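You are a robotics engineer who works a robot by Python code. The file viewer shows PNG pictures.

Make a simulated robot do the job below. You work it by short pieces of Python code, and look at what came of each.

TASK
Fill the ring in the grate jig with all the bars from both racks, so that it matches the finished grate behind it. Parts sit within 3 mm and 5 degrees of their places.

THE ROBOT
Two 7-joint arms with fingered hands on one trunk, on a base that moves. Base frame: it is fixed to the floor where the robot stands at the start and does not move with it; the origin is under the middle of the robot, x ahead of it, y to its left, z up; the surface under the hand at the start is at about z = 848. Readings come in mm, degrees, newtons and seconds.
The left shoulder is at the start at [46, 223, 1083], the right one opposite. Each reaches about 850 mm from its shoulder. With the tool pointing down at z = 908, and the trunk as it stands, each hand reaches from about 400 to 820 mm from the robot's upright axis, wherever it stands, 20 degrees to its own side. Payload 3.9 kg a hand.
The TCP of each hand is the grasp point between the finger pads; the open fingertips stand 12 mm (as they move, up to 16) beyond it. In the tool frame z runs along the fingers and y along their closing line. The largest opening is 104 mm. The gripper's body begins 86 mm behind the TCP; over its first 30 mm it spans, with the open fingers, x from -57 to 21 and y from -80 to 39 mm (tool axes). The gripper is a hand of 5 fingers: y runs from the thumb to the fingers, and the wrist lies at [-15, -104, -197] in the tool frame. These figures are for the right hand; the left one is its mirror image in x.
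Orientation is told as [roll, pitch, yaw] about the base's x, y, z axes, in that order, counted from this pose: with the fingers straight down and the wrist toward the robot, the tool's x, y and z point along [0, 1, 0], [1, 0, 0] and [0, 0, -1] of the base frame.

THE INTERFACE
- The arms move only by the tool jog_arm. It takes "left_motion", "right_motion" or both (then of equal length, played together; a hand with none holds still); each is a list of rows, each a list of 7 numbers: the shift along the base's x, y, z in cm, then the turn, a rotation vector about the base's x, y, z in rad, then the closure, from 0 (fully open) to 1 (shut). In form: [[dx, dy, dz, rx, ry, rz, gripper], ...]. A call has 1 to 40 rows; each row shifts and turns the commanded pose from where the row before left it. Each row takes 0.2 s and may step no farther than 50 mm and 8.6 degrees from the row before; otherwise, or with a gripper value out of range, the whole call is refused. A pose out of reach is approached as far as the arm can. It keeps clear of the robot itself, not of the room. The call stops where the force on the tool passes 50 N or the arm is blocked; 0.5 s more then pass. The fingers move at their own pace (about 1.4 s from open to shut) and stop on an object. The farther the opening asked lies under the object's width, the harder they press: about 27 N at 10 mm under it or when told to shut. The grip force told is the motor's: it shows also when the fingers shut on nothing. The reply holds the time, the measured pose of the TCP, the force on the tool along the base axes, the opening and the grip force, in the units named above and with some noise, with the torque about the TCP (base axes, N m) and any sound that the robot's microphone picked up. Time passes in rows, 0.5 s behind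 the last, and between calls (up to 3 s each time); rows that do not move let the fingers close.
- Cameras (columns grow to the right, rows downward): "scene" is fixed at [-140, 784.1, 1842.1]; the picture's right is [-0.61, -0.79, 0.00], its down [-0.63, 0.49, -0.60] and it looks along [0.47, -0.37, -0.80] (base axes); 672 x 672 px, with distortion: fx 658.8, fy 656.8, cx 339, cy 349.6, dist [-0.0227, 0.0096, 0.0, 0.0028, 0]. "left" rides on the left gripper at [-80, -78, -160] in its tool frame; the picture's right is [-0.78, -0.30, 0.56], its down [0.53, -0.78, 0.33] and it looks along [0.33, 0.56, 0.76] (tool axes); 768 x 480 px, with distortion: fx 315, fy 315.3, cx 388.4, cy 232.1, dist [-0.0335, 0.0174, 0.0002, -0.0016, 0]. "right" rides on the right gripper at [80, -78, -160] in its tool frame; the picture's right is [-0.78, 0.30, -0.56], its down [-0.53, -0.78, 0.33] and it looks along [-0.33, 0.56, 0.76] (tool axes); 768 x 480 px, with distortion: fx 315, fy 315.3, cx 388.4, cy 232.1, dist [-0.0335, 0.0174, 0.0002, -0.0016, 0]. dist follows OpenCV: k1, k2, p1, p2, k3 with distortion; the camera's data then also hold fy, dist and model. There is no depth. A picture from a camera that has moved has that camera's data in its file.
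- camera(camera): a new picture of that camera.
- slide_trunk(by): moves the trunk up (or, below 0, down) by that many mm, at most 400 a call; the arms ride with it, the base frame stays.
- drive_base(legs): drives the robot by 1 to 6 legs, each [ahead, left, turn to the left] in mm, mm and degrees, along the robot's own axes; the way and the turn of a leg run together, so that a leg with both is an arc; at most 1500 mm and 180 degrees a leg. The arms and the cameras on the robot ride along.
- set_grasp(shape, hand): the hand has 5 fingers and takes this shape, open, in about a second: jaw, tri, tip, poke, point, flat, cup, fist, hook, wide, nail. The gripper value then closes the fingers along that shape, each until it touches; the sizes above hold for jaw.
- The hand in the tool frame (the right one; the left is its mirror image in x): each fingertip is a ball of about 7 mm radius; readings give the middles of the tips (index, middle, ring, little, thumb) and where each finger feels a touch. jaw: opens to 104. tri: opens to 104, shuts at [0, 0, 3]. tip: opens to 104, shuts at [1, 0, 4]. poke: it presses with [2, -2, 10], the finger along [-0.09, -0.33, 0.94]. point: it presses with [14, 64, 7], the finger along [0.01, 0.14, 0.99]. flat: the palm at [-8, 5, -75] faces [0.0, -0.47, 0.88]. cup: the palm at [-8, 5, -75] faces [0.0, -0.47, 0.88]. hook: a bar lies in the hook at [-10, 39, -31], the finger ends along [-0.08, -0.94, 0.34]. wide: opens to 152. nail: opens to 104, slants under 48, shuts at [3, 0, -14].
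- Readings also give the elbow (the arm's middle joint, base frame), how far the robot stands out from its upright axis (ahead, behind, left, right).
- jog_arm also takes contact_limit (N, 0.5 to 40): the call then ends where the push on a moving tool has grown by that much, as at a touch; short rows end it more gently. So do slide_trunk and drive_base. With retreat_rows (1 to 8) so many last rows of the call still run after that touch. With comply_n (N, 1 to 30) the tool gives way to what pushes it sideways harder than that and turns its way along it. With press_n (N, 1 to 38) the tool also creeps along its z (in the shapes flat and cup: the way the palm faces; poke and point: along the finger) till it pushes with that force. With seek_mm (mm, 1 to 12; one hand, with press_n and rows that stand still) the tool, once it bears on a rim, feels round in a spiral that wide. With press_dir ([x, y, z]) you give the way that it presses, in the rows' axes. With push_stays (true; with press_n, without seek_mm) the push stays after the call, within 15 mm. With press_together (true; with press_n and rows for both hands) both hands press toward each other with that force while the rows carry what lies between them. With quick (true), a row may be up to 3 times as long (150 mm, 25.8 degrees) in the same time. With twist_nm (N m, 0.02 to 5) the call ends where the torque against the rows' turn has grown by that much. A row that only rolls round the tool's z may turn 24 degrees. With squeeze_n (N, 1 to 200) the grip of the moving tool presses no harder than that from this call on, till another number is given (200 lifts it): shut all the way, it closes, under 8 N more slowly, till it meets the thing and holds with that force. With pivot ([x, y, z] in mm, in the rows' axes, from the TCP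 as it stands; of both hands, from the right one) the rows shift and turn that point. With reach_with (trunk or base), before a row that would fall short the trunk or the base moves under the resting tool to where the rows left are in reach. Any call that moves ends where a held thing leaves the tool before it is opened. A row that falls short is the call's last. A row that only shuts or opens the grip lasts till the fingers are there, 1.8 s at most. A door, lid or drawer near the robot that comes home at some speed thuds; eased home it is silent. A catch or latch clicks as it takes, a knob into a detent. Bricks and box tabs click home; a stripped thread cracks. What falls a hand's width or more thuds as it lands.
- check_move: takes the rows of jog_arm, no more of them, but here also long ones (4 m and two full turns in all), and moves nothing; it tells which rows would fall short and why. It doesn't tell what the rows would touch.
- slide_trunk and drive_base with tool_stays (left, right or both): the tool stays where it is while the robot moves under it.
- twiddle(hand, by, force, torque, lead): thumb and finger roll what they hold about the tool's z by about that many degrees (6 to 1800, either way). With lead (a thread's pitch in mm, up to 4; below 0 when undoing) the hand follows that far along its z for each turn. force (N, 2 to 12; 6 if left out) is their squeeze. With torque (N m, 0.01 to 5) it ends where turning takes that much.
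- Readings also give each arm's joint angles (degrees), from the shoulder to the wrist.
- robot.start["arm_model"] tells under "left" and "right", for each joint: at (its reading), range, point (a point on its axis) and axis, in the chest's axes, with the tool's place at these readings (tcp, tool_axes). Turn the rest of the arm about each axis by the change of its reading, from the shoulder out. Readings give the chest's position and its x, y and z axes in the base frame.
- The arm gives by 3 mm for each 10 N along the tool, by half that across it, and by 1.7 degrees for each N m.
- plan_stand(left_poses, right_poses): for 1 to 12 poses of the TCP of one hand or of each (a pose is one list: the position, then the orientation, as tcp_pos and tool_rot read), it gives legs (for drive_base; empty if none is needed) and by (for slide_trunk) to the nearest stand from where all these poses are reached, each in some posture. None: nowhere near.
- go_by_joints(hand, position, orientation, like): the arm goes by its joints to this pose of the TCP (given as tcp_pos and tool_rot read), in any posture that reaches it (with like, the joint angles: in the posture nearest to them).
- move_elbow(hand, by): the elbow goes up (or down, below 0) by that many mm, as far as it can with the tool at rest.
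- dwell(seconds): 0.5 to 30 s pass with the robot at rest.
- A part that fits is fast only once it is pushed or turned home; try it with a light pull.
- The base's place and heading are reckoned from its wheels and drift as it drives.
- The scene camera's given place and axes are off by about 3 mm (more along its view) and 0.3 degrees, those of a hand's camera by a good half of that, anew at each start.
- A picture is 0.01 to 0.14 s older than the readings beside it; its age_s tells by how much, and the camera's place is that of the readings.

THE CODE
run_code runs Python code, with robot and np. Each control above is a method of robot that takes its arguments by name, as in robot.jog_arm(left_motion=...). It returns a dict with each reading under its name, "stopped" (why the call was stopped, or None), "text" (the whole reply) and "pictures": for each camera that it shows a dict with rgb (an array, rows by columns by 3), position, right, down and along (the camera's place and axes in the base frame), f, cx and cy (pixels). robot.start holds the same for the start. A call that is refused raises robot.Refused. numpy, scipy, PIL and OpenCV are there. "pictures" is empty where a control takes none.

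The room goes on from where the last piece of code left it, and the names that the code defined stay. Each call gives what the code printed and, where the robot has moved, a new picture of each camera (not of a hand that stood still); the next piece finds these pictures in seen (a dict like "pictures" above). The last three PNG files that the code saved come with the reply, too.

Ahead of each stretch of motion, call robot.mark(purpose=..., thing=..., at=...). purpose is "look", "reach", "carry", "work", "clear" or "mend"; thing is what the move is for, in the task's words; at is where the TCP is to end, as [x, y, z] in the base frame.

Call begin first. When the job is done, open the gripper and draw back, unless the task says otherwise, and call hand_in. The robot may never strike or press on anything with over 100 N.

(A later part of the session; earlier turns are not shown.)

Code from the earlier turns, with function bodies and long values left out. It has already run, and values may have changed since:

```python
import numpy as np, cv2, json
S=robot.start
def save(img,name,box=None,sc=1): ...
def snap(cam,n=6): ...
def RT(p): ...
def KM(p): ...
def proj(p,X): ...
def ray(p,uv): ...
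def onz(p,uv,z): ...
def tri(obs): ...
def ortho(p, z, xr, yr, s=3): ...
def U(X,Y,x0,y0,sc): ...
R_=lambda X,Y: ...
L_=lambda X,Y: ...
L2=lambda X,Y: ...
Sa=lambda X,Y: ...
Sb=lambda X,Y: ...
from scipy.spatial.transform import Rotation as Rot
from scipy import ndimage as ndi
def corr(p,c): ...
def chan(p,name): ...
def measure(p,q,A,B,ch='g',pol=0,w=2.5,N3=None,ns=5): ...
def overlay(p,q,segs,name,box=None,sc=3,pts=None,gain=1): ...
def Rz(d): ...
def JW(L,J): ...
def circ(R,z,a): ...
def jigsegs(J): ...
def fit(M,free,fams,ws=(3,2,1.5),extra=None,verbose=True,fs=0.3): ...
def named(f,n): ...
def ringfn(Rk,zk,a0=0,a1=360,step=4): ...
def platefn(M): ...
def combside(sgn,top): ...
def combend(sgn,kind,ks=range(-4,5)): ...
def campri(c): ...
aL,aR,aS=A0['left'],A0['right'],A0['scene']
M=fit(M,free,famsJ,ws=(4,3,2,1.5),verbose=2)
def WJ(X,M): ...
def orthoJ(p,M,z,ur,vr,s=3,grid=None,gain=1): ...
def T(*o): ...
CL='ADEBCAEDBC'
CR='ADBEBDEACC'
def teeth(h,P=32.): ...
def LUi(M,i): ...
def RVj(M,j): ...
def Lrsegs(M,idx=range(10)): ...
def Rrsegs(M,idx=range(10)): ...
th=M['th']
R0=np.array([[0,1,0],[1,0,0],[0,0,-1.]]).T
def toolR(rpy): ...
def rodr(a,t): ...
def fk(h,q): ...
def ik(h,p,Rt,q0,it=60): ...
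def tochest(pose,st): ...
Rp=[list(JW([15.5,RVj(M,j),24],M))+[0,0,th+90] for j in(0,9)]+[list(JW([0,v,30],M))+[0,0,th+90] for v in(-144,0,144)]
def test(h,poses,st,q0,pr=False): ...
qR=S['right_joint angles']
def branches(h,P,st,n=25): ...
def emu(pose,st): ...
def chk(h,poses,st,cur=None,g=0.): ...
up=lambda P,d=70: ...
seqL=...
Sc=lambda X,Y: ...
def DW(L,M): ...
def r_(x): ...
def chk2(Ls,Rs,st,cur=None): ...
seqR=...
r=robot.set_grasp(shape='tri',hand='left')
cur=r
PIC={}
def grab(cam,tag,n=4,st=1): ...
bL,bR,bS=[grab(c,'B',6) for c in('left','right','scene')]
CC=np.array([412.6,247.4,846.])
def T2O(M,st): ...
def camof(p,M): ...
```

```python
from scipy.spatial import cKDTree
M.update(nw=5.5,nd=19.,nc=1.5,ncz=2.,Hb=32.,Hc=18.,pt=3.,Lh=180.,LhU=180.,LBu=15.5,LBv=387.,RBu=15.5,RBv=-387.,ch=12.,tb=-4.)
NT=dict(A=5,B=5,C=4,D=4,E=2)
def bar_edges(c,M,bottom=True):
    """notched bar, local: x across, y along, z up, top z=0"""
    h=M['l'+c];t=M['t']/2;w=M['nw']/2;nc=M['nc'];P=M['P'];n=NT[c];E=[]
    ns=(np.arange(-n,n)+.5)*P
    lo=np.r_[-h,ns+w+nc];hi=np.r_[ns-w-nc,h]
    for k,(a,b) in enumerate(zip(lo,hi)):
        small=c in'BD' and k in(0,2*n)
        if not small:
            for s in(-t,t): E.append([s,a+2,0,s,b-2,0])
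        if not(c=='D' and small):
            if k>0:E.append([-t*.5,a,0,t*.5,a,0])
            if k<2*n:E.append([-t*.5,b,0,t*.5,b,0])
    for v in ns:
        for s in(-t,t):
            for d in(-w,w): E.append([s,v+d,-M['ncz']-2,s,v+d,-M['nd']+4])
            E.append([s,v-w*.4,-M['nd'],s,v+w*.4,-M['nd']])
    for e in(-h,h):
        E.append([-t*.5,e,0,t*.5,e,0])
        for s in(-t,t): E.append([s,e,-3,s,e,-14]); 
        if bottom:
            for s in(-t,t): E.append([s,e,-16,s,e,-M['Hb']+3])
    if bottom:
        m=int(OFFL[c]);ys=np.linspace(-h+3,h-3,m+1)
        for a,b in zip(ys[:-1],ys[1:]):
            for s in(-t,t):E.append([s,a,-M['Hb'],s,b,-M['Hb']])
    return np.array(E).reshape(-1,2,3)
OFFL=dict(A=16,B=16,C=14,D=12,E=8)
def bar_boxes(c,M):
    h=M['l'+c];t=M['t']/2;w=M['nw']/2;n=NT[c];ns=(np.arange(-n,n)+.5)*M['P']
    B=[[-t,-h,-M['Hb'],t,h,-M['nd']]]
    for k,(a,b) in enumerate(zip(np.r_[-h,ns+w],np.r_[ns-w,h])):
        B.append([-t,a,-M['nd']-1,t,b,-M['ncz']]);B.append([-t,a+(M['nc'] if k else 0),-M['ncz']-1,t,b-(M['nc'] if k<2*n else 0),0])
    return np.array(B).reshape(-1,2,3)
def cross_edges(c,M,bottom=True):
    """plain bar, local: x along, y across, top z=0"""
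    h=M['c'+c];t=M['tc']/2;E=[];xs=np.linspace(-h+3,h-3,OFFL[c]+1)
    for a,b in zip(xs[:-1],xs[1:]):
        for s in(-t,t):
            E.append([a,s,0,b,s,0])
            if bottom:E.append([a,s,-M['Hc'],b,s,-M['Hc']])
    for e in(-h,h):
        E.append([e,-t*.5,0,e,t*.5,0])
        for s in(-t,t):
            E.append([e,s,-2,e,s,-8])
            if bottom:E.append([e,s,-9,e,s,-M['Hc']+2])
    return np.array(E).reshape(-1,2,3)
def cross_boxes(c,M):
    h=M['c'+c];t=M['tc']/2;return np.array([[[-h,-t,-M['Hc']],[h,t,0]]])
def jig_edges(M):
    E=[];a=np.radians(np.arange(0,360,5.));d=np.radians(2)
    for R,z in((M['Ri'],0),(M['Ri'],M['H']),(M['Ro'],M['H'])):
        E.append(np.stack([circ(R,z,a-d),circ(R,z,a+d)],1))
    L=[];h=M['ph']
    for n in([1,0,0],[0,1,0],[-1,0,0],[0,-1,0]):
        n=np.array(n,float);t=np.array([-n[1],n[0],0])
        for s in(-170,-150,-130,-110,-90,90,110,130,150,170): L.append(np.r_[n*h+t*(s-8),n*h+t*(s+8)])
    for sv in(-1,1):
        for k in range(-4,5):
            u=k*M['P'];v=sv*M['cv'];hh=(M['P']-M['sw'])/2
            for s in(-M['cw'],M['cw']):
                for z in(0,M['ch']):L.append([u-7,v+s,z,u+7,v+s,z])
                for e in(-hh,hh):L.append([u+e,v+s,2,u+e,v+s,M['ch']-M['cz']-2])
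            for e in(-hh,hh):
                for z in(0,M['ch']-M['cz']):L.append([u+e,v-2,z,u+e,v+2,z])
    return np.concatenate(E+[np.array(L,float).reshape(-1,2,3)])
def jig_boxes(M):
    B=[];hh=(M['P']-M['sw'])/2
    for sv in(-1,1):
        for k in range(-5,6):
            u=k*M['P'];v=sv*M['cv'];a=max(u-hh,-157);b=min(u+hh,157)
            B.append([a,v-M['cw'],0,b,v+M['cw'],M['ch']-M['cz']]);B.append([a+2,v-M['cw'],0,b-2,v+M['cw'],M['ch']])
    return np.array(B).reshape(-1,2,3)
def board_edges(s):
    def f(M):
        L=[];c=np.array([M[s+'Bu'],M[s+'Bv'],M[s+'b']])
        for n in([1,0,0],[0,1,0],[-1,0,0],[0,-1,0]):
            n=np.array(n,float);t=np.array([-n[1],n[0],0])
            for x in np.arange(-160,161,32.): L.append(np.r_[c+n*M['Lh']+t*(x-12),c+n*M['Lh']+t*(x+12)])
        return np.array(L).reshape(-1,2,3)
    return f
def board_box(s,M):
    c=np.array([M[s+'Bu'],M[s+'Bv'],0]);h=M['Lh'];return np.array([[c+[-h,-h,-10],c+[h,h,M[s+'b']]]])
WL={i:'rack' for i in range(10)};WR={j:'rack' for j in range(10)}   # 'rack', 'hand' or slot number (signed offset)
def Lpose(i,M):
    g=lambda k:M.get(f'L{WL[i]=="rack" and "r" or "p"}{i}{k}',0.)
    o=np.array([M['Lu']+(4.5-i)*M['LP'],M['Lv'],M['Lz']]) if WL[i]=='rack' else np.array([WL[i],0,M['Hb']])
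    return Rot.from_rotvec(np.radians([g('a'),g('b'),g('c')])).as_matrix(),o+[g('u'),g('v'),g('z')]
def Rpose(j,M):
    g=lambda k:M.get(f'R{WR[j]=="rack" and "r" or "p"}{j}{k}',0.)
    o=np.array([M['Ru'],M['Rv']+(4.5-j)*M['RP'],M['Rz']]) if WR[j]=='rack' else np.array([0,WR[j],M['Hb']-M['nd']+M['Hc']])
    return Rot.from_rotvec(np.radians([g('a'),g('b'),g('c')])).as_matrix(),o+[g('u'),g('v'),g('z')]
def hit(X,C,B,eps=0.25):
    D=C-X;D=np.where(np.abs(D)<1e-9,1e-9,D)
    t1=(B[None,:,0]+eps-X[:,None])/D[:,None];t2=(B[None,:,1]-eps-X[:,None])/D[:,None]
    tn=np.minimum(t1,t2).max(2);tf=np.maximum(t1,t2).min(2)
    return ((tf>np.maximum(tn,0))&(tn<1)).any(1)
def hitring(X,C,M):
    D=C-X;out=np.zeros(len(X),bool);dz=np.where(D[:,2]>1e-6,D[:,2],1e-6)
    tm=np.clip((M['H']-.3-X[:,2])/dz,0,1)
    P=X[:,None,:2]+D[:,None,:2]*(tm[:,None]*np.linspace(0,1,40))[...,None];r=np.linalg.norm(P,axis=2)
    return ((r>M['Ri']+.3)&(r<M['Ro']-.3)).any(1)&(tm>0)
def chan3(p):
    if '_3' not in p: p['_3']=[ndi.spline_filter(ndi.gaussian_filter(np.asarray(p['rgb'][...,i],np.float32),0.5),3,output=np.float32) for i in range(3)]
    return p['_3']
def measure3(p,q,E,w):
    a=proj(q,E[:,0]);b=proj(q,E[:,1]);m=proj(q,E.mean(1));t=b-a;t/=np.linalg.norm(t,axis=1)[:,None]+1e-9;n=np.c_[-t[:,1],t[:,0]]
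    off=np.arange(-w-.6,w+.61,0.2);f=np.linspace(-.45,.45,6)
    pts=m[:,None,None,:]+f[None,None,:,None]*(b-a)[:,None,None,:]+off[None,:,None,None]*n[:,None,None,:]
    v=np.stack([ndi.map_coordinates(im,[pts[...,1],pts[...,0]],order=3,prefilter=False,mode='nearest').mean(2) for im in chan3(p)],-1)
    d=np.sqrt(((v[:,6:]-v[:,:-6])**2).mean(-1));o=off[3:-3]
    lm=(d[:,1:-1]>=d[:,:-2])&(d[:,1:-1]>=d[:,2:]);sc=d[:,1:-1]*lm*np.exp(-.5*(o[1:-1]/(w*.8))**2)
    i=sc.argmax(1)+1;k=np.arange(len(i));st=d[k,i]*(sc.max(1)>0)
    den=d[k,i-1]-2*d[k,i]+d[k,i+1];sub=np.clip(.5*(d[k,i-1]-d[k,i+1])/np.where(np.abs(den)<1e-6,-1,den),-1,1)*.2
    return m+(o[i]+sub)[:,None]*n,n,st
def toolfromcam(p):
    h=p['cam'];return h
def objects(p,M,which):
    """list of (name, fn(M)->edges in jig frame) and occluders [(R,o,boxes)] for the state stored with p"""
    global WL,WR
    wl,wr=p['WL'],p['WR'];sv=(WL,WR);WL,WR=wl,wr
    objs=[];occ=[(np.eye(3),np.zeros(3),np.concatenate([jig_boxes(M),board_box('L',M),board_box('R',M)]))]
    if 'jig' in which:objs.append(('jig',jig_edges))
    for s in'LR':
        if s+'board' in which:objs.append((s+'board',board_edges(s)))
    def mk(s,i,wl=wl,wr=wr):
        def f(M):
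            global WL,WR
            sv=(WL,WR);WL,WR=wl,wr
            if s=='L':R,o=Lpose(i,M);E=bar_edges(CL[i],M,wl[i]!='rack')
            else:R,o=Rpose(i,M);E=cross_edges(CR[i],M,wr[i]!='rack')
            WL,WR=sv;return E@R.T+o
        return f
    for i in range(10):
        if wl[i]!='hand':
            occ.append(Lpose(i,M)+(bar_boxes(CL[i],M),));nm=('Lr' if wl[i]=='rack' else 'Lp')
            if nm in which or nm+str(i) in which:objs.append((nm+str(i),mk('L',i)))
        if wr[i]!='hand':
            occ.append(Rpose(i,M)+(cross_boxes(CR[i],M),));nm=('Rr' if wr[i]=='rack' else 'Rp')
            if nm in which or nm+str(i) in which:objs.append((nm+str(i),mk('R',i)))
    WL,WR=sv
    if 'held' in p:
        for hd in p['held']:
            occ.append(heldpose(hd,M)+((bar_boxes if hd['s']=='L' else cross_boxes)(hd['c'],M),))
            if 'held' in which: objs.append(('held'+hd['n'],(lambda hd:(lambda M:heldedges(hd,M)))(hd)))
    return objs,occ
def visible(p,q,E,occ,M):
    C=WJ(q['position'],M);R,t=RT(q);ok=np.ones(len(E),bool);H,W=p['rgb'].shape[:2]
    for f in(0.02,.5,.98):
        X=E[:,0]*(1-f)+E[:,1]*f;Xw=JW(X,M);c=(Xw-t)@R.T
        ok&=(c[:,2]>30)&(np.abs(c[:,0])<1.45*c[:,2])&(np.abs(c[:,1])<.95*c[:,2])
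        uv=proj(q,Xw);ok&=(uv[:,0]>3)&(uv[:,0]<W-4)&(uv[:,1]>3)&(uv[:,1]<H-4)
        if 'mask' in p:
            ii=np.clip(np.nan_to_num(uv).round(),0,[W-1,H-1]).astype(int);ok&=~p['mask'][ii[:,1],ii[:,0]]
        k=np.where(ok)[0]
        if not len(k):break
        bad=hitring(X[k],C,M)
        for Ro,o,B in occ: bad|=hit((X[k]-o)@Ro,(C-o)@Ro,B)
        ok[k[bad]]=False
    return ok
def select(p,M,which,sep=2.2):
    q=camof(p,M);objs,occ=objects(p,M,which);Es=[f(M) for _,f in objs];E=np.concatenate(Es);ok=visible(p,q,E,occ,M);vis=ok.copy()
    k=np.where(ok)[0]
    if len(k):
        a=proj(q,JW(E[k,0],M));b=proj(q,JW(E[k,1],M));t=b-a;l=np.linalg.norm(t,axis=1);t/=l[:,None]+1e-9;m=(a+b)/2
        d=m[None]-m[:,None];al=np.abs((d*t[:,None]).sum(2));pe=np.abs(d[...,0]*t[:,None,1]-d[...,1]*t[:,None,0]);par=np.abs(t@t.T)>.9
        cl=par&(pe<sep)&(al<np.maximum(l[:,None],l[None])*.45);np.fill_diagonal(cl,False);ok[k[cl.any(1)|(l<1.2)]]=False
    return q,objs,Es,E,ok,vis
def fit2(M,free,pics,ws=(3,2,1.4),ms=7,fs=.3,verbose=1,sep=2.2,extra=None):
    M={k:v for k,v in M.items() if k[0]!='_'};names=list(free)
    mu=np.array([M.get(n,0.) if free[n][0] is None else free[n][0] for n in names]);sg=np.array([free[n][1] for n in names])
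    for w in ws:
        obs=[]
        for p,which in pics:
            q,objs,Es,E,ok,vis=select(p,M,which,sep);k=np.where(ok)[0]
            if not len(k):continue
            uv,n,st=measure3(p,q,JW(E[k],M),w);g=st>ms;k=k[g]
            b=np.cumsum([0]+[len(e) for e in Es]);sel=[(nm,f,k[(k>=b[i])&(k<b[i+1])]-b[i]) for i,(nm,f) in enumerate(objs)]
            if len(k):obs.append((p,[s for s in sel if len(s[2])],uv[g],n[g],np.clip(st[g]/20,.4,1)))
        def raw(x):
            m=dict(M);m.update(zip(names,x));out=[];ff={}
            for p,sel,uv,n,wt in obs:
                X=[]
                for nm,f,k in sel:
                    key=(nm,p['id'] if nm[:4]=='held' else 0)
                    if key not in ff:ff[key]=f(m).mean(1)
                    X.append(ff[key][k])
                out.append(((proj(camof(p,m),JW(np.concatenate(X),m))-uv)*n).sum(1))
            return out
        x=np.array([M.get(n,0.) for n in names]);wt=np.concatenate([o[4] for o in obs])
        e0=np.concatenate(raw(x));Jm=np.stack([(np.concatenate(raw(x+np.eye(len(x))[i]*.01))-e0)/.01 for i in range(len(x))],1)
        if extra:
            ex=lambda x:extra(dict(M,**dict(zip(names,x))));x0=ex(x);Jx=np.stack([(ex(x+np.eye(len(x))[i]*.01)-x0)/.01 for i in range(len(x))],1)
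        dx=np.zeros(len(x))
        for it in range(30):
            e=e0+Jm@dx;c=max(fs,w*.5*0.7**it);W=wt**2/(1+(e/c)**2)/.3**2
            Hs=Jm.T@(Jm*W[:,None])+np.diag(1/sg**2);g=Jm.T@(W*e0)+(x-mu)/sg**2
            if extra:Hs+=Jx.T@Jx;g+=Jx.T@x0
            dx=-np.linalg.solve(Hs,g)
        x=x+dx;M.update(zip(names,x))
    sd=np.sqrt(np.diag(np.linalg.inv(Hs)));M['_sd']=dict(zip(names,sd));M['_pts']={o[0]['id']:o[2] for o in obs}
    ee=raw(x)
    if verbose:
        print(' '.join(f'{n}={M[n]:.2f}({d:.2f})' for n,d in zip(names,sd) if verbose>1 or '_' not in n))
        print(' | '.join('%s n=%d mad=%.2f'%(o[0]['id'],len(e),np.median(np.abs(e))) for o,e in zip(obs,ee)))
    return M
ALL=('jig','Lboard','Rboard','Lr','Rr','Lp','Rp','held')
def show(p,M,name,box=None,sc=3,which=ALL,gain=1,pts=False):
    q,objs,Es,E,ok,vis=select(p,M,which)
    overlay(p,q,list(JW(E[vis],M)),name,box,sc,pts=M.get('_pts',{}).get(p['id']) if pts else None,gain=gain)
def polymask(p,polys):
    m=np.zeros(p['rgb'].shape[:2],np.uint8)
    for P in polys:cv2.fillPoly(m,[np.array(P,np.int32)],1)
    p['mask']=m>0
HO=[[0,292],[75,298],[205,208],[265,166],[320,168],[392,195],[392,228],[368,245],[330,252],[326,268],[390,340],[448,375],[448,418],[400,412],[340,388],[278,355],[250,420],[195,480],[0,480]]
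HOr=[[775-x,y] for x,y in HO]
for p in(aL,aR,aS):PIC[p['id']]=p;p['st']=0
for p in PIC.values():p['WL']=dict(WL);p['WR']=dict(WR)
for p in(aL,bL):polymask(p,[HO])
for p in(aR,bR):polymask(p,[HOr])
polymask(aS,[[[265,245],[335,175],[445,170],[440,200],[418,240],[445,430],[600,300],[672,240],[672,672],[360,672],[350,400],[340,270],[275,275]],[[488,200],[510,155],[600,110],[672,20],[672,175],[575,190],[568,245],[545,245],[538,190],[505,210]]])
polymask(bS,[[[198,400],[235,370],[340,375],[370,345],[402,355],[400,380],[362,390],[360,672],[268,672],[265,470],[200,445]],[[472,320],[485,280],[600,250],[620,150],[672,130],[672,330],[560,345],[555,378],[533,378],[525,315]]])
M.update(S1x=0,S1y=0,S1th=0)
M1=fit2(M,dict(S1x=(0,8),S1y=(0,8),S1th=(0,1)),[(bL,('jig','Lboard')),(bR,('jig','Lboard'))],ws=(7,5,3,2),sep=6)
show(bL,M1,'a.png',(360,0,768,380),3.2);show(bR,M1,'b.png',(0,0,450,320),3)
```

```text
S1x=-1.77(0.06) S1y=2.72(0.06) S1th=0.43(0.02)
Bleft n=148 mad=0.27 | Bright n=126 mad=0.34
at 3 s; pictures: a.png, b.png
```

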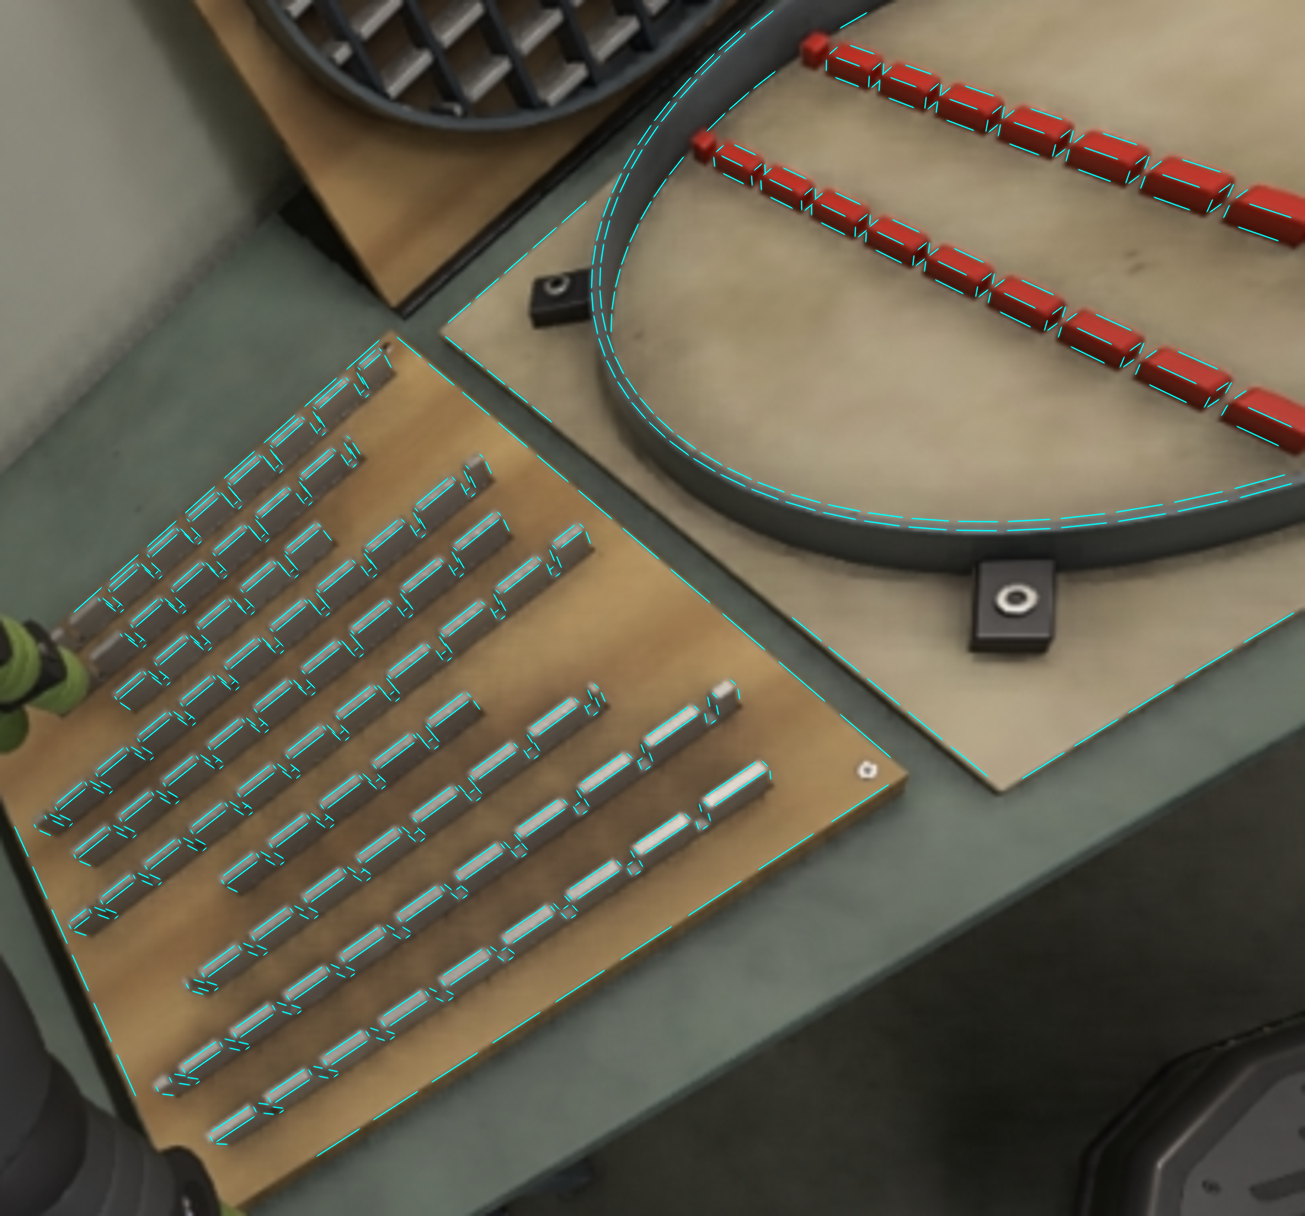

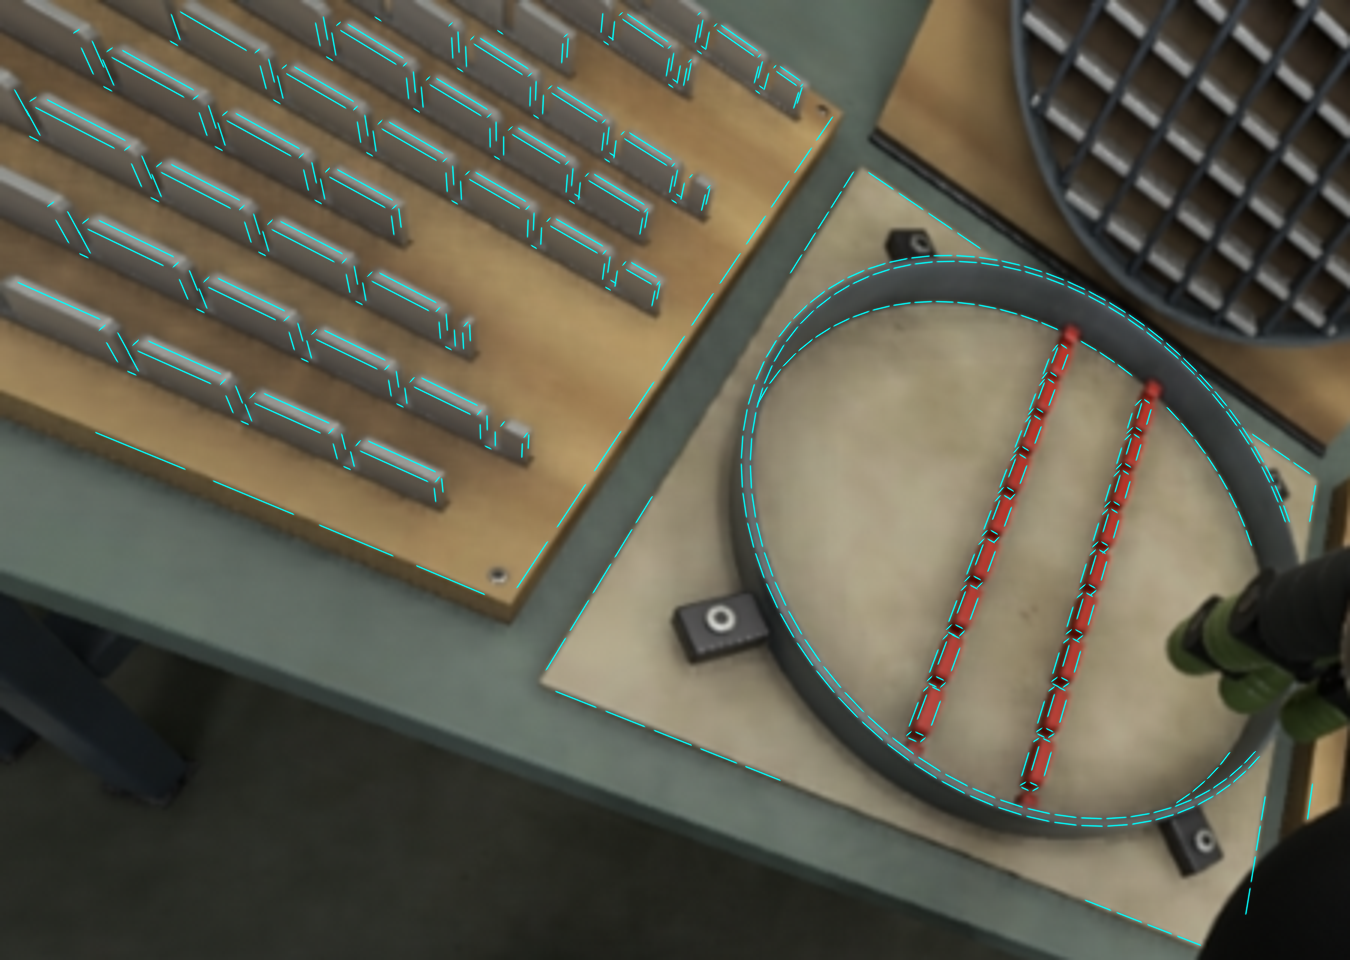

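```python
import time
def picpri(p,s=(.05,.35)): return {f"{p['id']}_{i}":(0,s[i//3]) for i in range(6)}
M=M1;M['Lh']=182
geo={k:(None,3) for k in 'cx cy z0 Ri Ro H cv cw ch sw ph Lu Lv Lz Lb Ru Rv Rz Rb Lh LBu LBv RBu RBv t tc nd lA lB lC lD lE cA cB cC cD cE'.split()}
geo.update(th=(None,1),P=(32,.02),LP=(34,.2),RP=(34,.2),nw=(None,1),nc=(None,.5),cz=(None,.5),S1x=(0,8),S1y=(0,8),S1th=(0,1),S1z=(0,.2))
free=dict(geo)
for c in('left','right','scene'):free.update(campri(c))
for p in(aL,aR,bL,bR):free.update(picpri(p))
t0=time.time()
M=fit2(M,free,[(p,ALL) for p in(aL,aR,bL,bR,aS,bS)],ws=(2.4,1.8,1.4,1.2),sep=2.5)
print(time.time()-t0)
show(bL,M,'a.png',(360,90,660,380),4.2);show(bR,M,'b.png',(0,0,300,220),4.4);show(bS,M,'c.png',(280,150,620,420),4)
```

```text
cx=413.70(0.89) cy=247.76(0.93) z0=848.70(0.91) Ri=165.49(0.12) Ro=170.28(0.12) H=35.00(0.11) cv=32.05(0.03) cw=3.96(0.03) ch=12.91(0.11) sw=6.42(0.06) ph=184.40(0.13) Lu=15.03(0.09) Lv=385.11(0.25) Lz=38.59(0.18) Lb=16.04(0.22) Ru=14.84(0.22) Rv=-385.20(0.46) Rz=28.98(0.41) Rb=15.95(0.30) Lh=180.24(0.12) LBu=14.96(0.12) LBv=385.22(0.25) RBu=15.08(0.17) RBv=-385.26(0.32) t=5.22(0.05) tc=4.09(0.13) nd=19.60(0.15) lA=163.69(0.23) lB=156.17(0.17) lC=142.06(0.15) lD=118.09(0.18) lE=75.09(0.15) cA=163.11(0.23) cB=156.19(0.37) cC=142.23(0.23) cD=118.34(0.23) cE=75.71(0.27) th=6.33(0.10) P=32.01(0.02) LP=34.03(0.02) RP=34.01(0.07) nw=4.57(0.11) nc=1.91(0.06) cz=1.47(0.14) S1x=-2.60(0.56) S1y=3.49(0.55) S1th=0.19(0.05) S1z=-0.01(0.18) left0=-0.02(0.07) left1=-0.08(0.05) left2=-0.04(0.08) left3=1.51(0.86) left4=1.03(0.87) left5=1.57(0.85) right0=-0.05(0.07) right1=0.05(0.05) right2=0.06(0.08) right3=0.49(0.87) right4=-0.85(0.90) right5=-2.21(0.86) scene0=0.20(0.03) scene1=-0.09(0.06) scene2=-0.07(0.08) scene3=1.24(1.36) scene4=-1.93(1.01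) scene5=3.01(1.00)
Aleft n=520 mad=0.13 | Aright n=350 mad=0.13 | Bleft n=549 mad=0.11 | Bright n=458 mad=0.13 | Ascene n=642 mad=0.10 | Bscene n=580 mad=0.11
12.215681791305542
at 3 s; pictures: a.png, b.png, c.png
```

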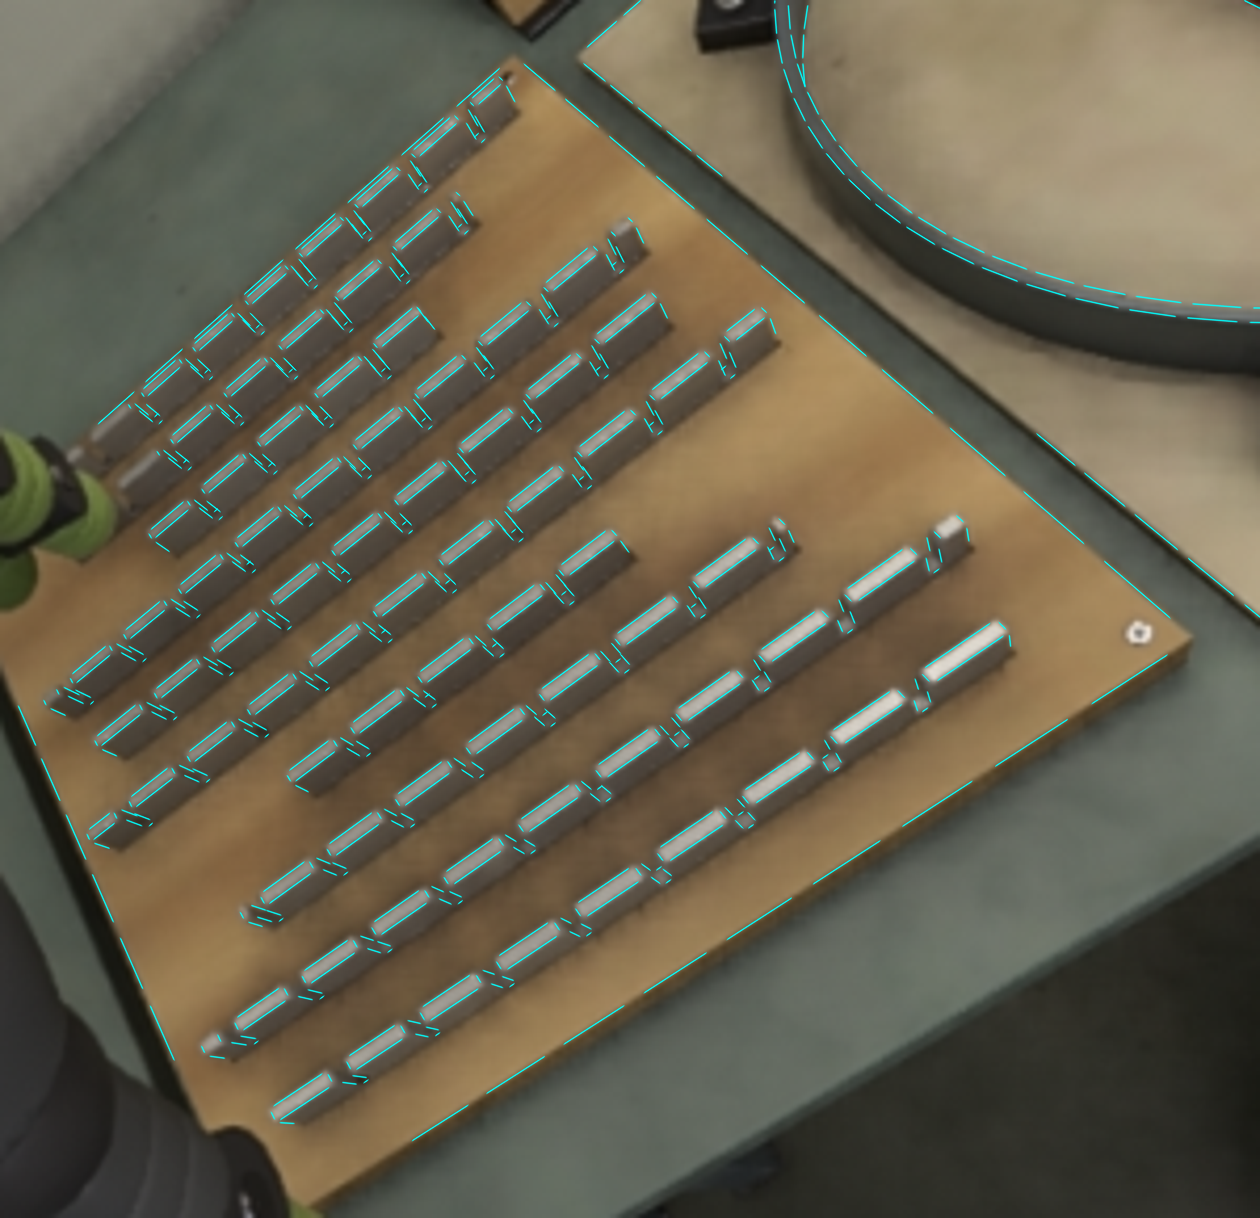

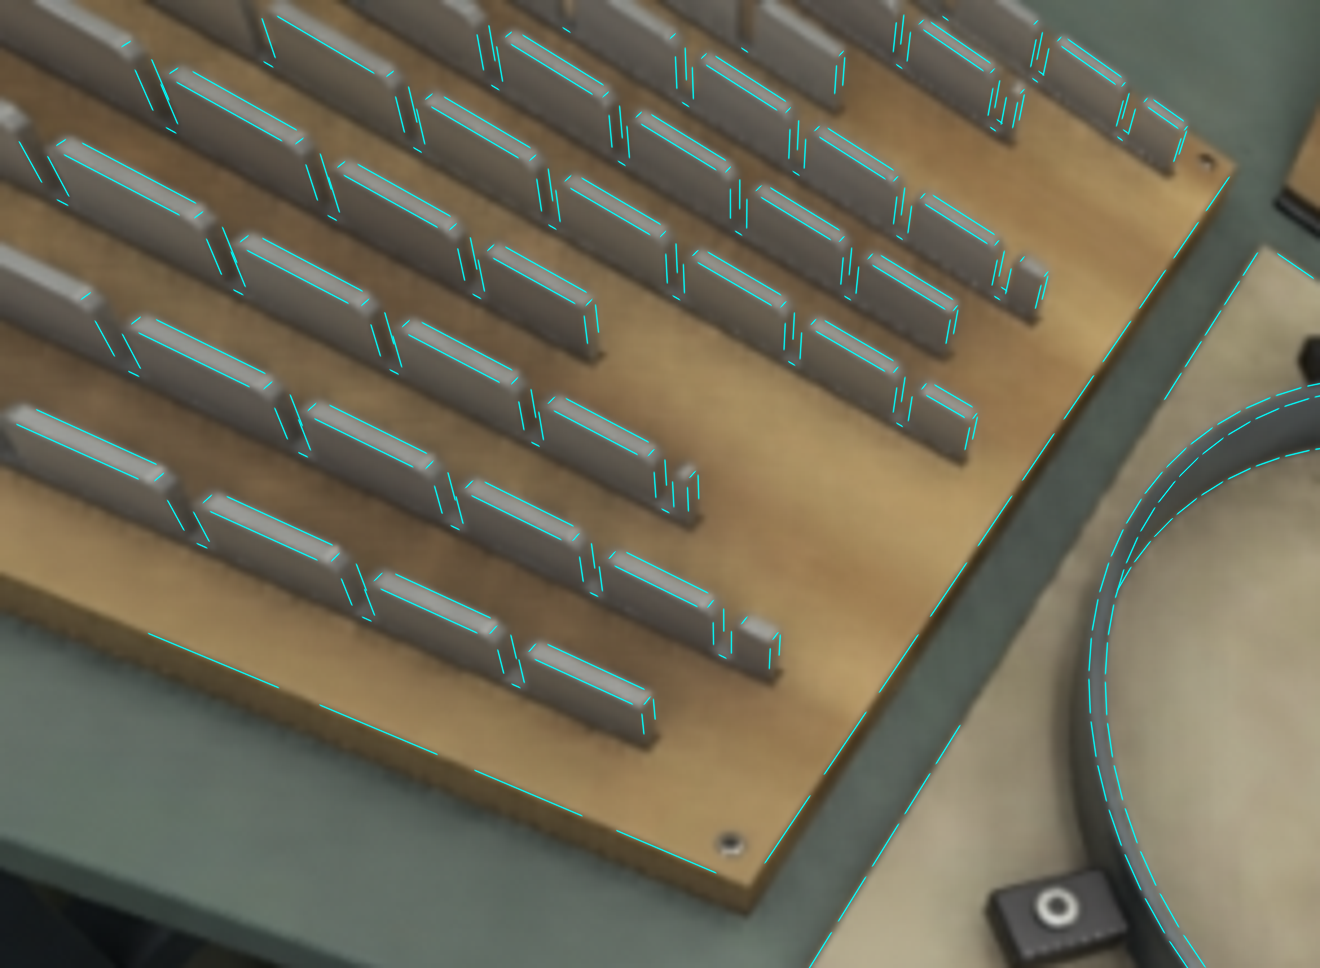

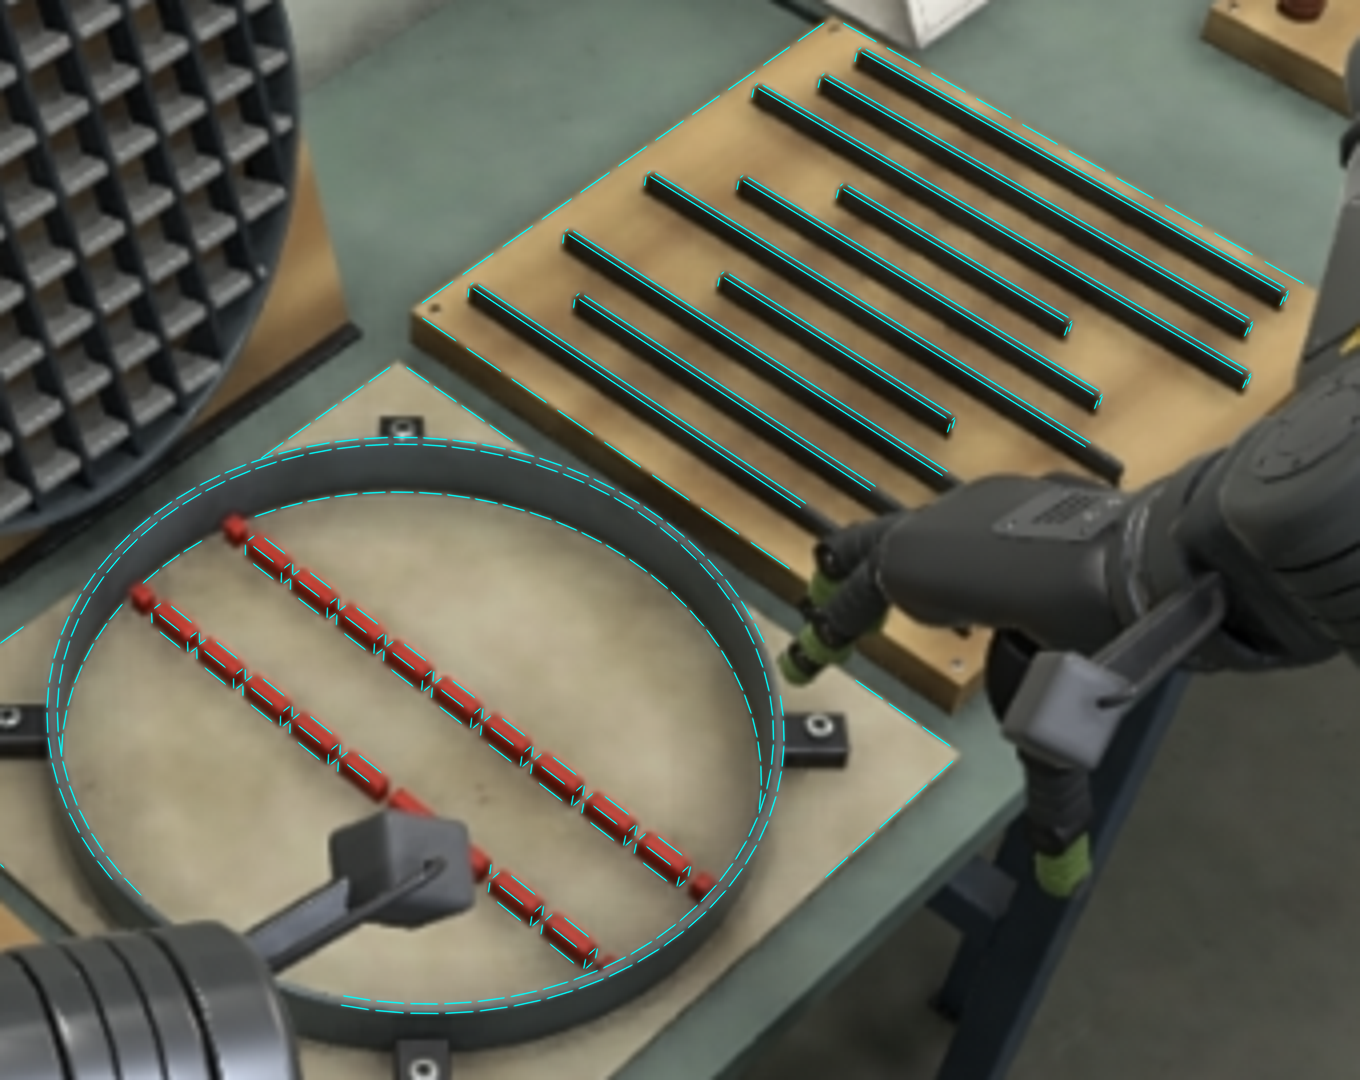

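```python
ST=1
def J2O(X,M_=None):
    m=M_ or M;Q,o=T2O(m,ST);return JW(X,m)@Q.T+o
def J2OR(R,M_=None):
    m=M_ or M;Q,o=T2O(m,ST);return Q@Rz(m['th'])@R
def O2J(X,M_=None,st=None):
    m=M_ or M;Q,o=T2O(m,st or ST);return WJ((np.asarray(X,float)-o)@Q,m)
def O2JR(R,M_=None,st=None):
    m=M_ or M;Q,o=T2O(m,st or ST);return Rz(m['th']).T@Q.T@R
def pose(h,r=None):
    r=r or cur;return np.array(r[h+'_tcp_pos'],float),toolR(r[h+'_tool_rot'])
def blend(pts,rad):
    pts=[np.array(p,float) for p in pts];out=[pts[0]]
    for a,b,c in zip(pts[:-2],pts[1:-1],pts[2:]):
        l1=np.linalg.norm(b-a);l2=np.linalg.norm(c-b);r1=min(rad,l1*.5);r2=min(rad,l2*.5)
        p0=b+(a-b)/(l1+1e-9)*r1;p1=b+(c-b)/(l2+1e-9)*r2
        out+=[(1-t)**2*p0+2*t*(1-t)*b+t*t*p1 for t in np.linspace(0,1,12)]
    out.append(pts[-1]);return np.array(out)
def mkrows(p0,Ra,via,Rb,g0,g1,vmax=45,n=None,rad=40,rspan=(0,1),gspan=(0,.7),ramp=2.5):
    C=blend([p0]+list(via),rad);s=np.r_[0,np.cumsum(np.linalg.norm(np.diff(C,axis=0),axis=1))];L=s[-1]
    rv=Rot.from_matrix(Rb@Ra.T).as_rotvec();ang=np.degrees(np.linalg.norm(rv))
    def prof(n):
        k=np.arange(n)+.5;w=np.minimum(1,np.minimum(k,n-k)/ramp+.08);return np.r_[0,np.cumsum(w)/w.sum()]
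    if n is None:
        n=1
        while np.diff(prof(n)).max()*max(L/vmax,ang/8./(rspan[1]-rspan[0]))>1:n+=1
    f=prof(n);P=np.stack([np.interp(f*L,s,C[:,i]) for i in range(3)],1)
    fr=np.clip((f-rspan[0])/(rspan[1]-rspan[0]),0,1);fg=np.clip((f-gspan[0])/(gspan[1]-gspan[0]),0,1)
    return [[float(x) for x in list((P[k+1]-P[k])/10)+list(rv*(fr[k+1]-fr[k]))+[g0+(g1-g0)*fg[k+1]]] for k in range(n)]
LOG=[]
def brief(r,h):
    p,R=pose(h,r);e=Rot.from_matrix(O2JR(R)@R0.T).as_euler('xyz',degrees=True)
    print(f"t={r['time']} {h} J={O2J(p).round(1)} rot={e.round(1)} F={r[h+'_contact_force']} T={r[h+'_torque']} gap={r[h+'_finger_gap']} grip={r[h+'_grip_force']} stopped={r['stopped']}")
    known=('time','left_','right_','trunk','robot x','stands','chest')
    for l in r['text'].split('\n'):
        if not l.startswith(known) or 'touch' in l or 'mean' in l:print('   !',l)
def jog(h=None,rows=None,**kw):
    global cur
    if h:kw[h+'_motion']=rows
    cur=robot.jog_arm(**kw);LOG.append({k:v for k,v in cur.items() if k!='pictures'})
    for hh in('left','right'):
        if hh+'_motion' in kw:brief(cur,hh)
    return cur
GO=0.83
pL,RL=pose('left');pR,RR=pose('right')
tL=J2O([LUi(M,9),M['Lv'],M['Lz']+40]);tR=np.array([330,-40,1030.])
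rR=mkrows(pR,RR,[tR],toolR([0,0,65]),0,0)
rL=mkrows(pL,RL,[tL+[0,0,60],tL],J2OR(R0),0,GO,n=len(rR))
print(len(rR),tL,robot.check_move(left_motion=rL,right_motion=rR)['text'])
robot.mark(purpose='reach',thing='nearest notched bar in the left rack',at=list(tL.round()))
r=jog(left_motion=rL,right_motion=rR);print(r['text']);print(list(r['pictures']))
```

```text
11 [230.1403936  618.18641811 927.2692387 ] every row is in reach
left fingertips at the last pose, as now bent (base frame): [[288.0, 615.0, 925.0], [288.0, 632.0, 924.0], [219.0, 641.0, 978.0], [216.0, 651.0, 984.0], [171.0, 610.0, 926.0]]
right fingertips at the last pose, as now bent (base frame): [[350.0, 14.0, 1027.0], [365.0, 8.0, 1026.0], [381.0, 0.0, 1030.0], [394.0, -8.0, 1049.0], [306.0, -95.0, 1028.0]]
t=7.0 left J=[-137.1  384.7   79.3] rot=[-0.  -0.2 -0.1] F=[-0.8, -0.4, -1.0] T=[0.01, -0.03, -0.01] gap=17.3 grip=0.0 stopped=None
   ! left joints allow a turn about the tool's z of: [210.0, -50.0]
   ! right joints allow a turn about the tool's z of: [210.0, -110.0]
t=7.0 right J=[-112.7 -280.5  183. ] rot=[ 0.1 -0.1 58.4] F=[-0.1, -0.5, 1.4] T=[0.01, -0.04, -0.01] gap=103.9 grip=0.0 stopped=None
   ! left joints allow a turn about the tool's z of: [210.0, -50.0]
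   ! right joints allow a turn about the tool's z of: [210.0, -110.0]
time: 7.0
left_tcp_pos: [231.2, 617.9, 928.0]
left_tool_rot: [0.0, -0.2, 6.4]
left_contact_force: [-0.8, -0.4, -1.0]
left_torque: [0.01, -0.03, -0.01]
left_finger_gap: 17.3
left_grip_force: 0.0
left_shape: tri
left_fingertips: [[-9.3, 16.0, 3.0], [9.2, 15.6, 3.9], [24.1, -6.8, -55.9], [36.0, -8.5, -62.0], [0.0, -17.0, 3.2]]
left_joint angles: [7.5, 63.6, 26.8, 128.9, 62.4, -95.0, 28.8]
left_elbow: [-97.2, 726.8, 947.5]
right_tcp_pos: [331.0, -40.2, 1031.7]
right_tool_rot: [0.1, -0.1, 64.9]
right_contact_force: [-0.1, -0.5, 1.4]
right_torque: [0.01, -0.04, -0.01]
right_finger_gap: 103.9
right_grip_force: 0.0
right_shape: jaw
right_fingertips: [[6.1, 58.4, 3.6], [-10.2, 59.5, 3.9], [-28.0, 59.1, 0.7], [-42.9, 57.3, -19.2], [-0.1, -59.5, 1.9]]
right_joint angles: [97.4, 59.0, -63.9, 95.0, 109.3, -82.9, -25.2]
right_elbow: [73.9, -288.1, 1093.5]
left joints allow a turn about the tool's z of: [210.0, -50.0]
right joints allow a turn about the tool's z of: [210.0, -110.0]
trunk travel left (down, up): [-204.0, 187.0]
robot x, y, heading: [-154.1, 202.7, 0.2]
stands out: [563.0, 413.0, 597.0, 569.0]
chest position: [-153.5, 206.1, 1088.5]
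chest axes: [[0.9921, 0.0029, -0.1252], [-0.0029, 1.0, -0.0004], [0.1252, 0.0007, 0.9921]]
[]
at 7 s; pictures: scene, right, left
```

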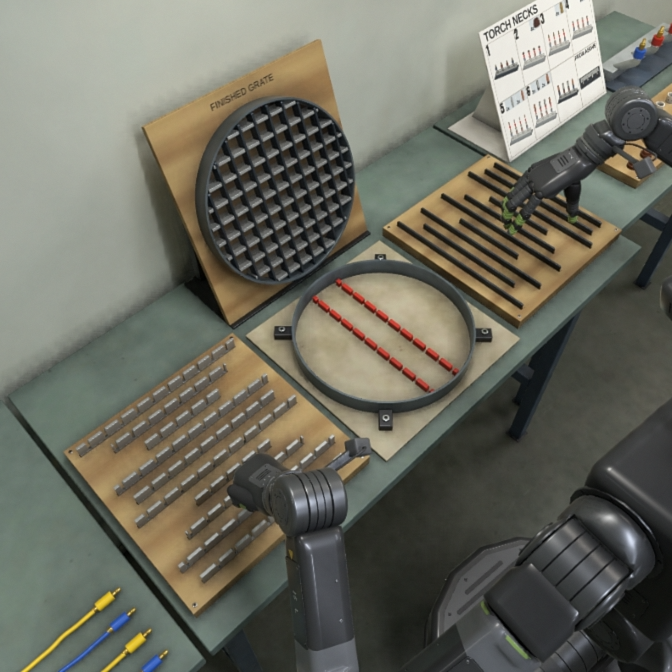

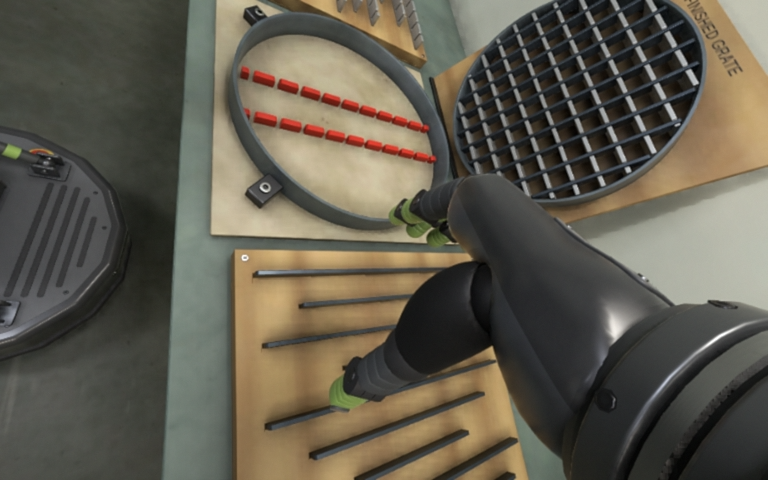

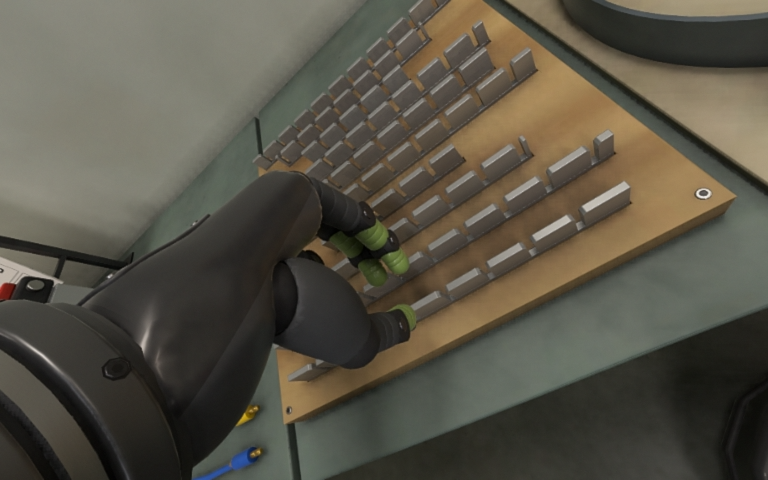

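```python
HC=[[0,292],[75,298],[205,208],[265,166],[312,170],[378,200],[414,255],[410,280],[422,308],[416,340],[380,362],[340,375],[285,355],[250,420],[195,480],[0,480]]
HCr=[[775-x,y] for x,y in HC]
def grab(cam,tag,n=4,mask=None):
    p=snap(cam,n);p['cam']=cam;p['id']=tag+cam;p['st']=ST if cam!='scene' else 0;PIC[p['id']]=p;p['WL']=dict(WL);p['WR']=dict(WR)
    p['rgb']=p['rgb'].astype(np.float32)
    if cam!='scene':
        op=cur[cam+'_finger_gap']>60
        polymask(p,[(HO if op else HC) if cam=='left' else (HOr if op else HCr)]);p['tool']=pose(cam)
    if mask is not None:polymask(p,mask)
    return p
cL,cR=grab('left','C',6),grab('right','C',6)
cS=grab('scene','C',6,[[[222,490],[250,450],[320,460],[350,432],[375,440],[368,462],[350,480],[352,672],[285,672],[280,535],[228,512]],[[495,205],[540,160],[610,100],[672,80],[672,190],[585,185],[585,228],[562,228],[555,198],[515,240],[497,232]]])
for p in(cL,cR):free.update(picpri(p))
M=fit2(M,free,[(p,ALL) for p in(aL,aR,bL,bR,cL,cR,cS)],ws=(3,2,1.4,1.2),sep=2.5,verbose=1)
print({k:round(M[k],2) for k in free if k.startswith(('Cleft','Cright'))})
show(cL,M,'a.png',(330,0,768,380),3);show(cR,M,'b.png',(190,0,540,480),2.8)
save(cL['rgb']*1.8 if False else np.clip(cL['rgb']*1.6,0,255),'c.png',(260,160,460,390),5.5)
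```

```text
cx=413.17(0.55) cy=246.43(0.54) z0=849.06(0.89) Ri=165.41(0.11) Ro=170.16(0.10) H=34.90(0.09) cv=32.03(0.03) cw=3.95(0.03) ch=12.78(0.09) sw=6.48(0.06) ph=184.31(0.11) Lu=15.08(0.09) Lv=385.07(0.22) Lz=38.31(0.14) Lb=15.62(0.15) Ru=14.90(0.15) Rv=-385.29(0.28) Rz=28.96(0.18) Rb=15.83(0.19) Lh=180.23(0.12) LBu=15.11(0.11) LBv=385.18(0.23) RBu=15.13(0.12) RBv=-385.21(0.25) t=5.21(0.04) tc=4.03(0.07) nd=20.03(0.09) lA=163.08(0.16) lB=156.10(0.13) lC=141.98(0.13) lD=118.05(0.14) lE=75.04(0.11) cA=162.97(0.21) cB=156.24(0.27) cC=142.17(0.24) cD=118.20(0.18) cE=75.63(0.28) th=6.28(0.08) P=32.01(0.02) LP=34.02(0.02) RP=34.07(0.04) nw=4.87(0.10) nc=1.83(0.05) cz=1.44(0.12) S1x=-3.13(0.45) S1y=3.54(0.44) S1th=0.17(0.04) S1z=-0.03(0.17) left0=-0.04(0.05) left1=-0.14(0.04) left2=-0.06(0.06) left3=2.42(0.69) left4=0.52(0.58) left5=0.96(0.76) right0=0.01(0.05) right1=0.05(0.04) right2=0.03(0.06) right3=1.20(0.68) right4=-0.09(0.58) right5=-2.26(0.72) scene0=0.21(0.03) scene1=-0.14(0.05) scene2=-0.10(0.07) scene3=1.41(1.36) scene4=-2.65(0.93) scene5=3.25(0.94)
Aleft n=506 mad=0.13 | Aright n=345 mad=0.13 | Bleft n=557 mad=0.12 | Bright n=453 mad=0.11 | Cleft n=300 mad=0.22 | Cright n=381 mad=0.12 | Cscene n=734 mad=0.11
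{'Cleft_0': np.float64(0.02), 'Cleft_1': np.float64(-0.04), 'Cleft_2': np.float64(0.04), 'Cleft_3': np.float64(0.4), 'Cleft_4': np.float64(-0.44), 'Cleft_5': np.float64(-0.07), 'Cright_0': np.float64(0.02), 'Cright_1': np.float64(0.03), 'Cright_2': np.float64(-0.01), 'Cright_3': np.float64(0.04), 'Cright_4': np.float64(-0.02), 'Cright_5': np.float64(0.18)}
at 7 s; pictures: a.png, b.png, c.png
```

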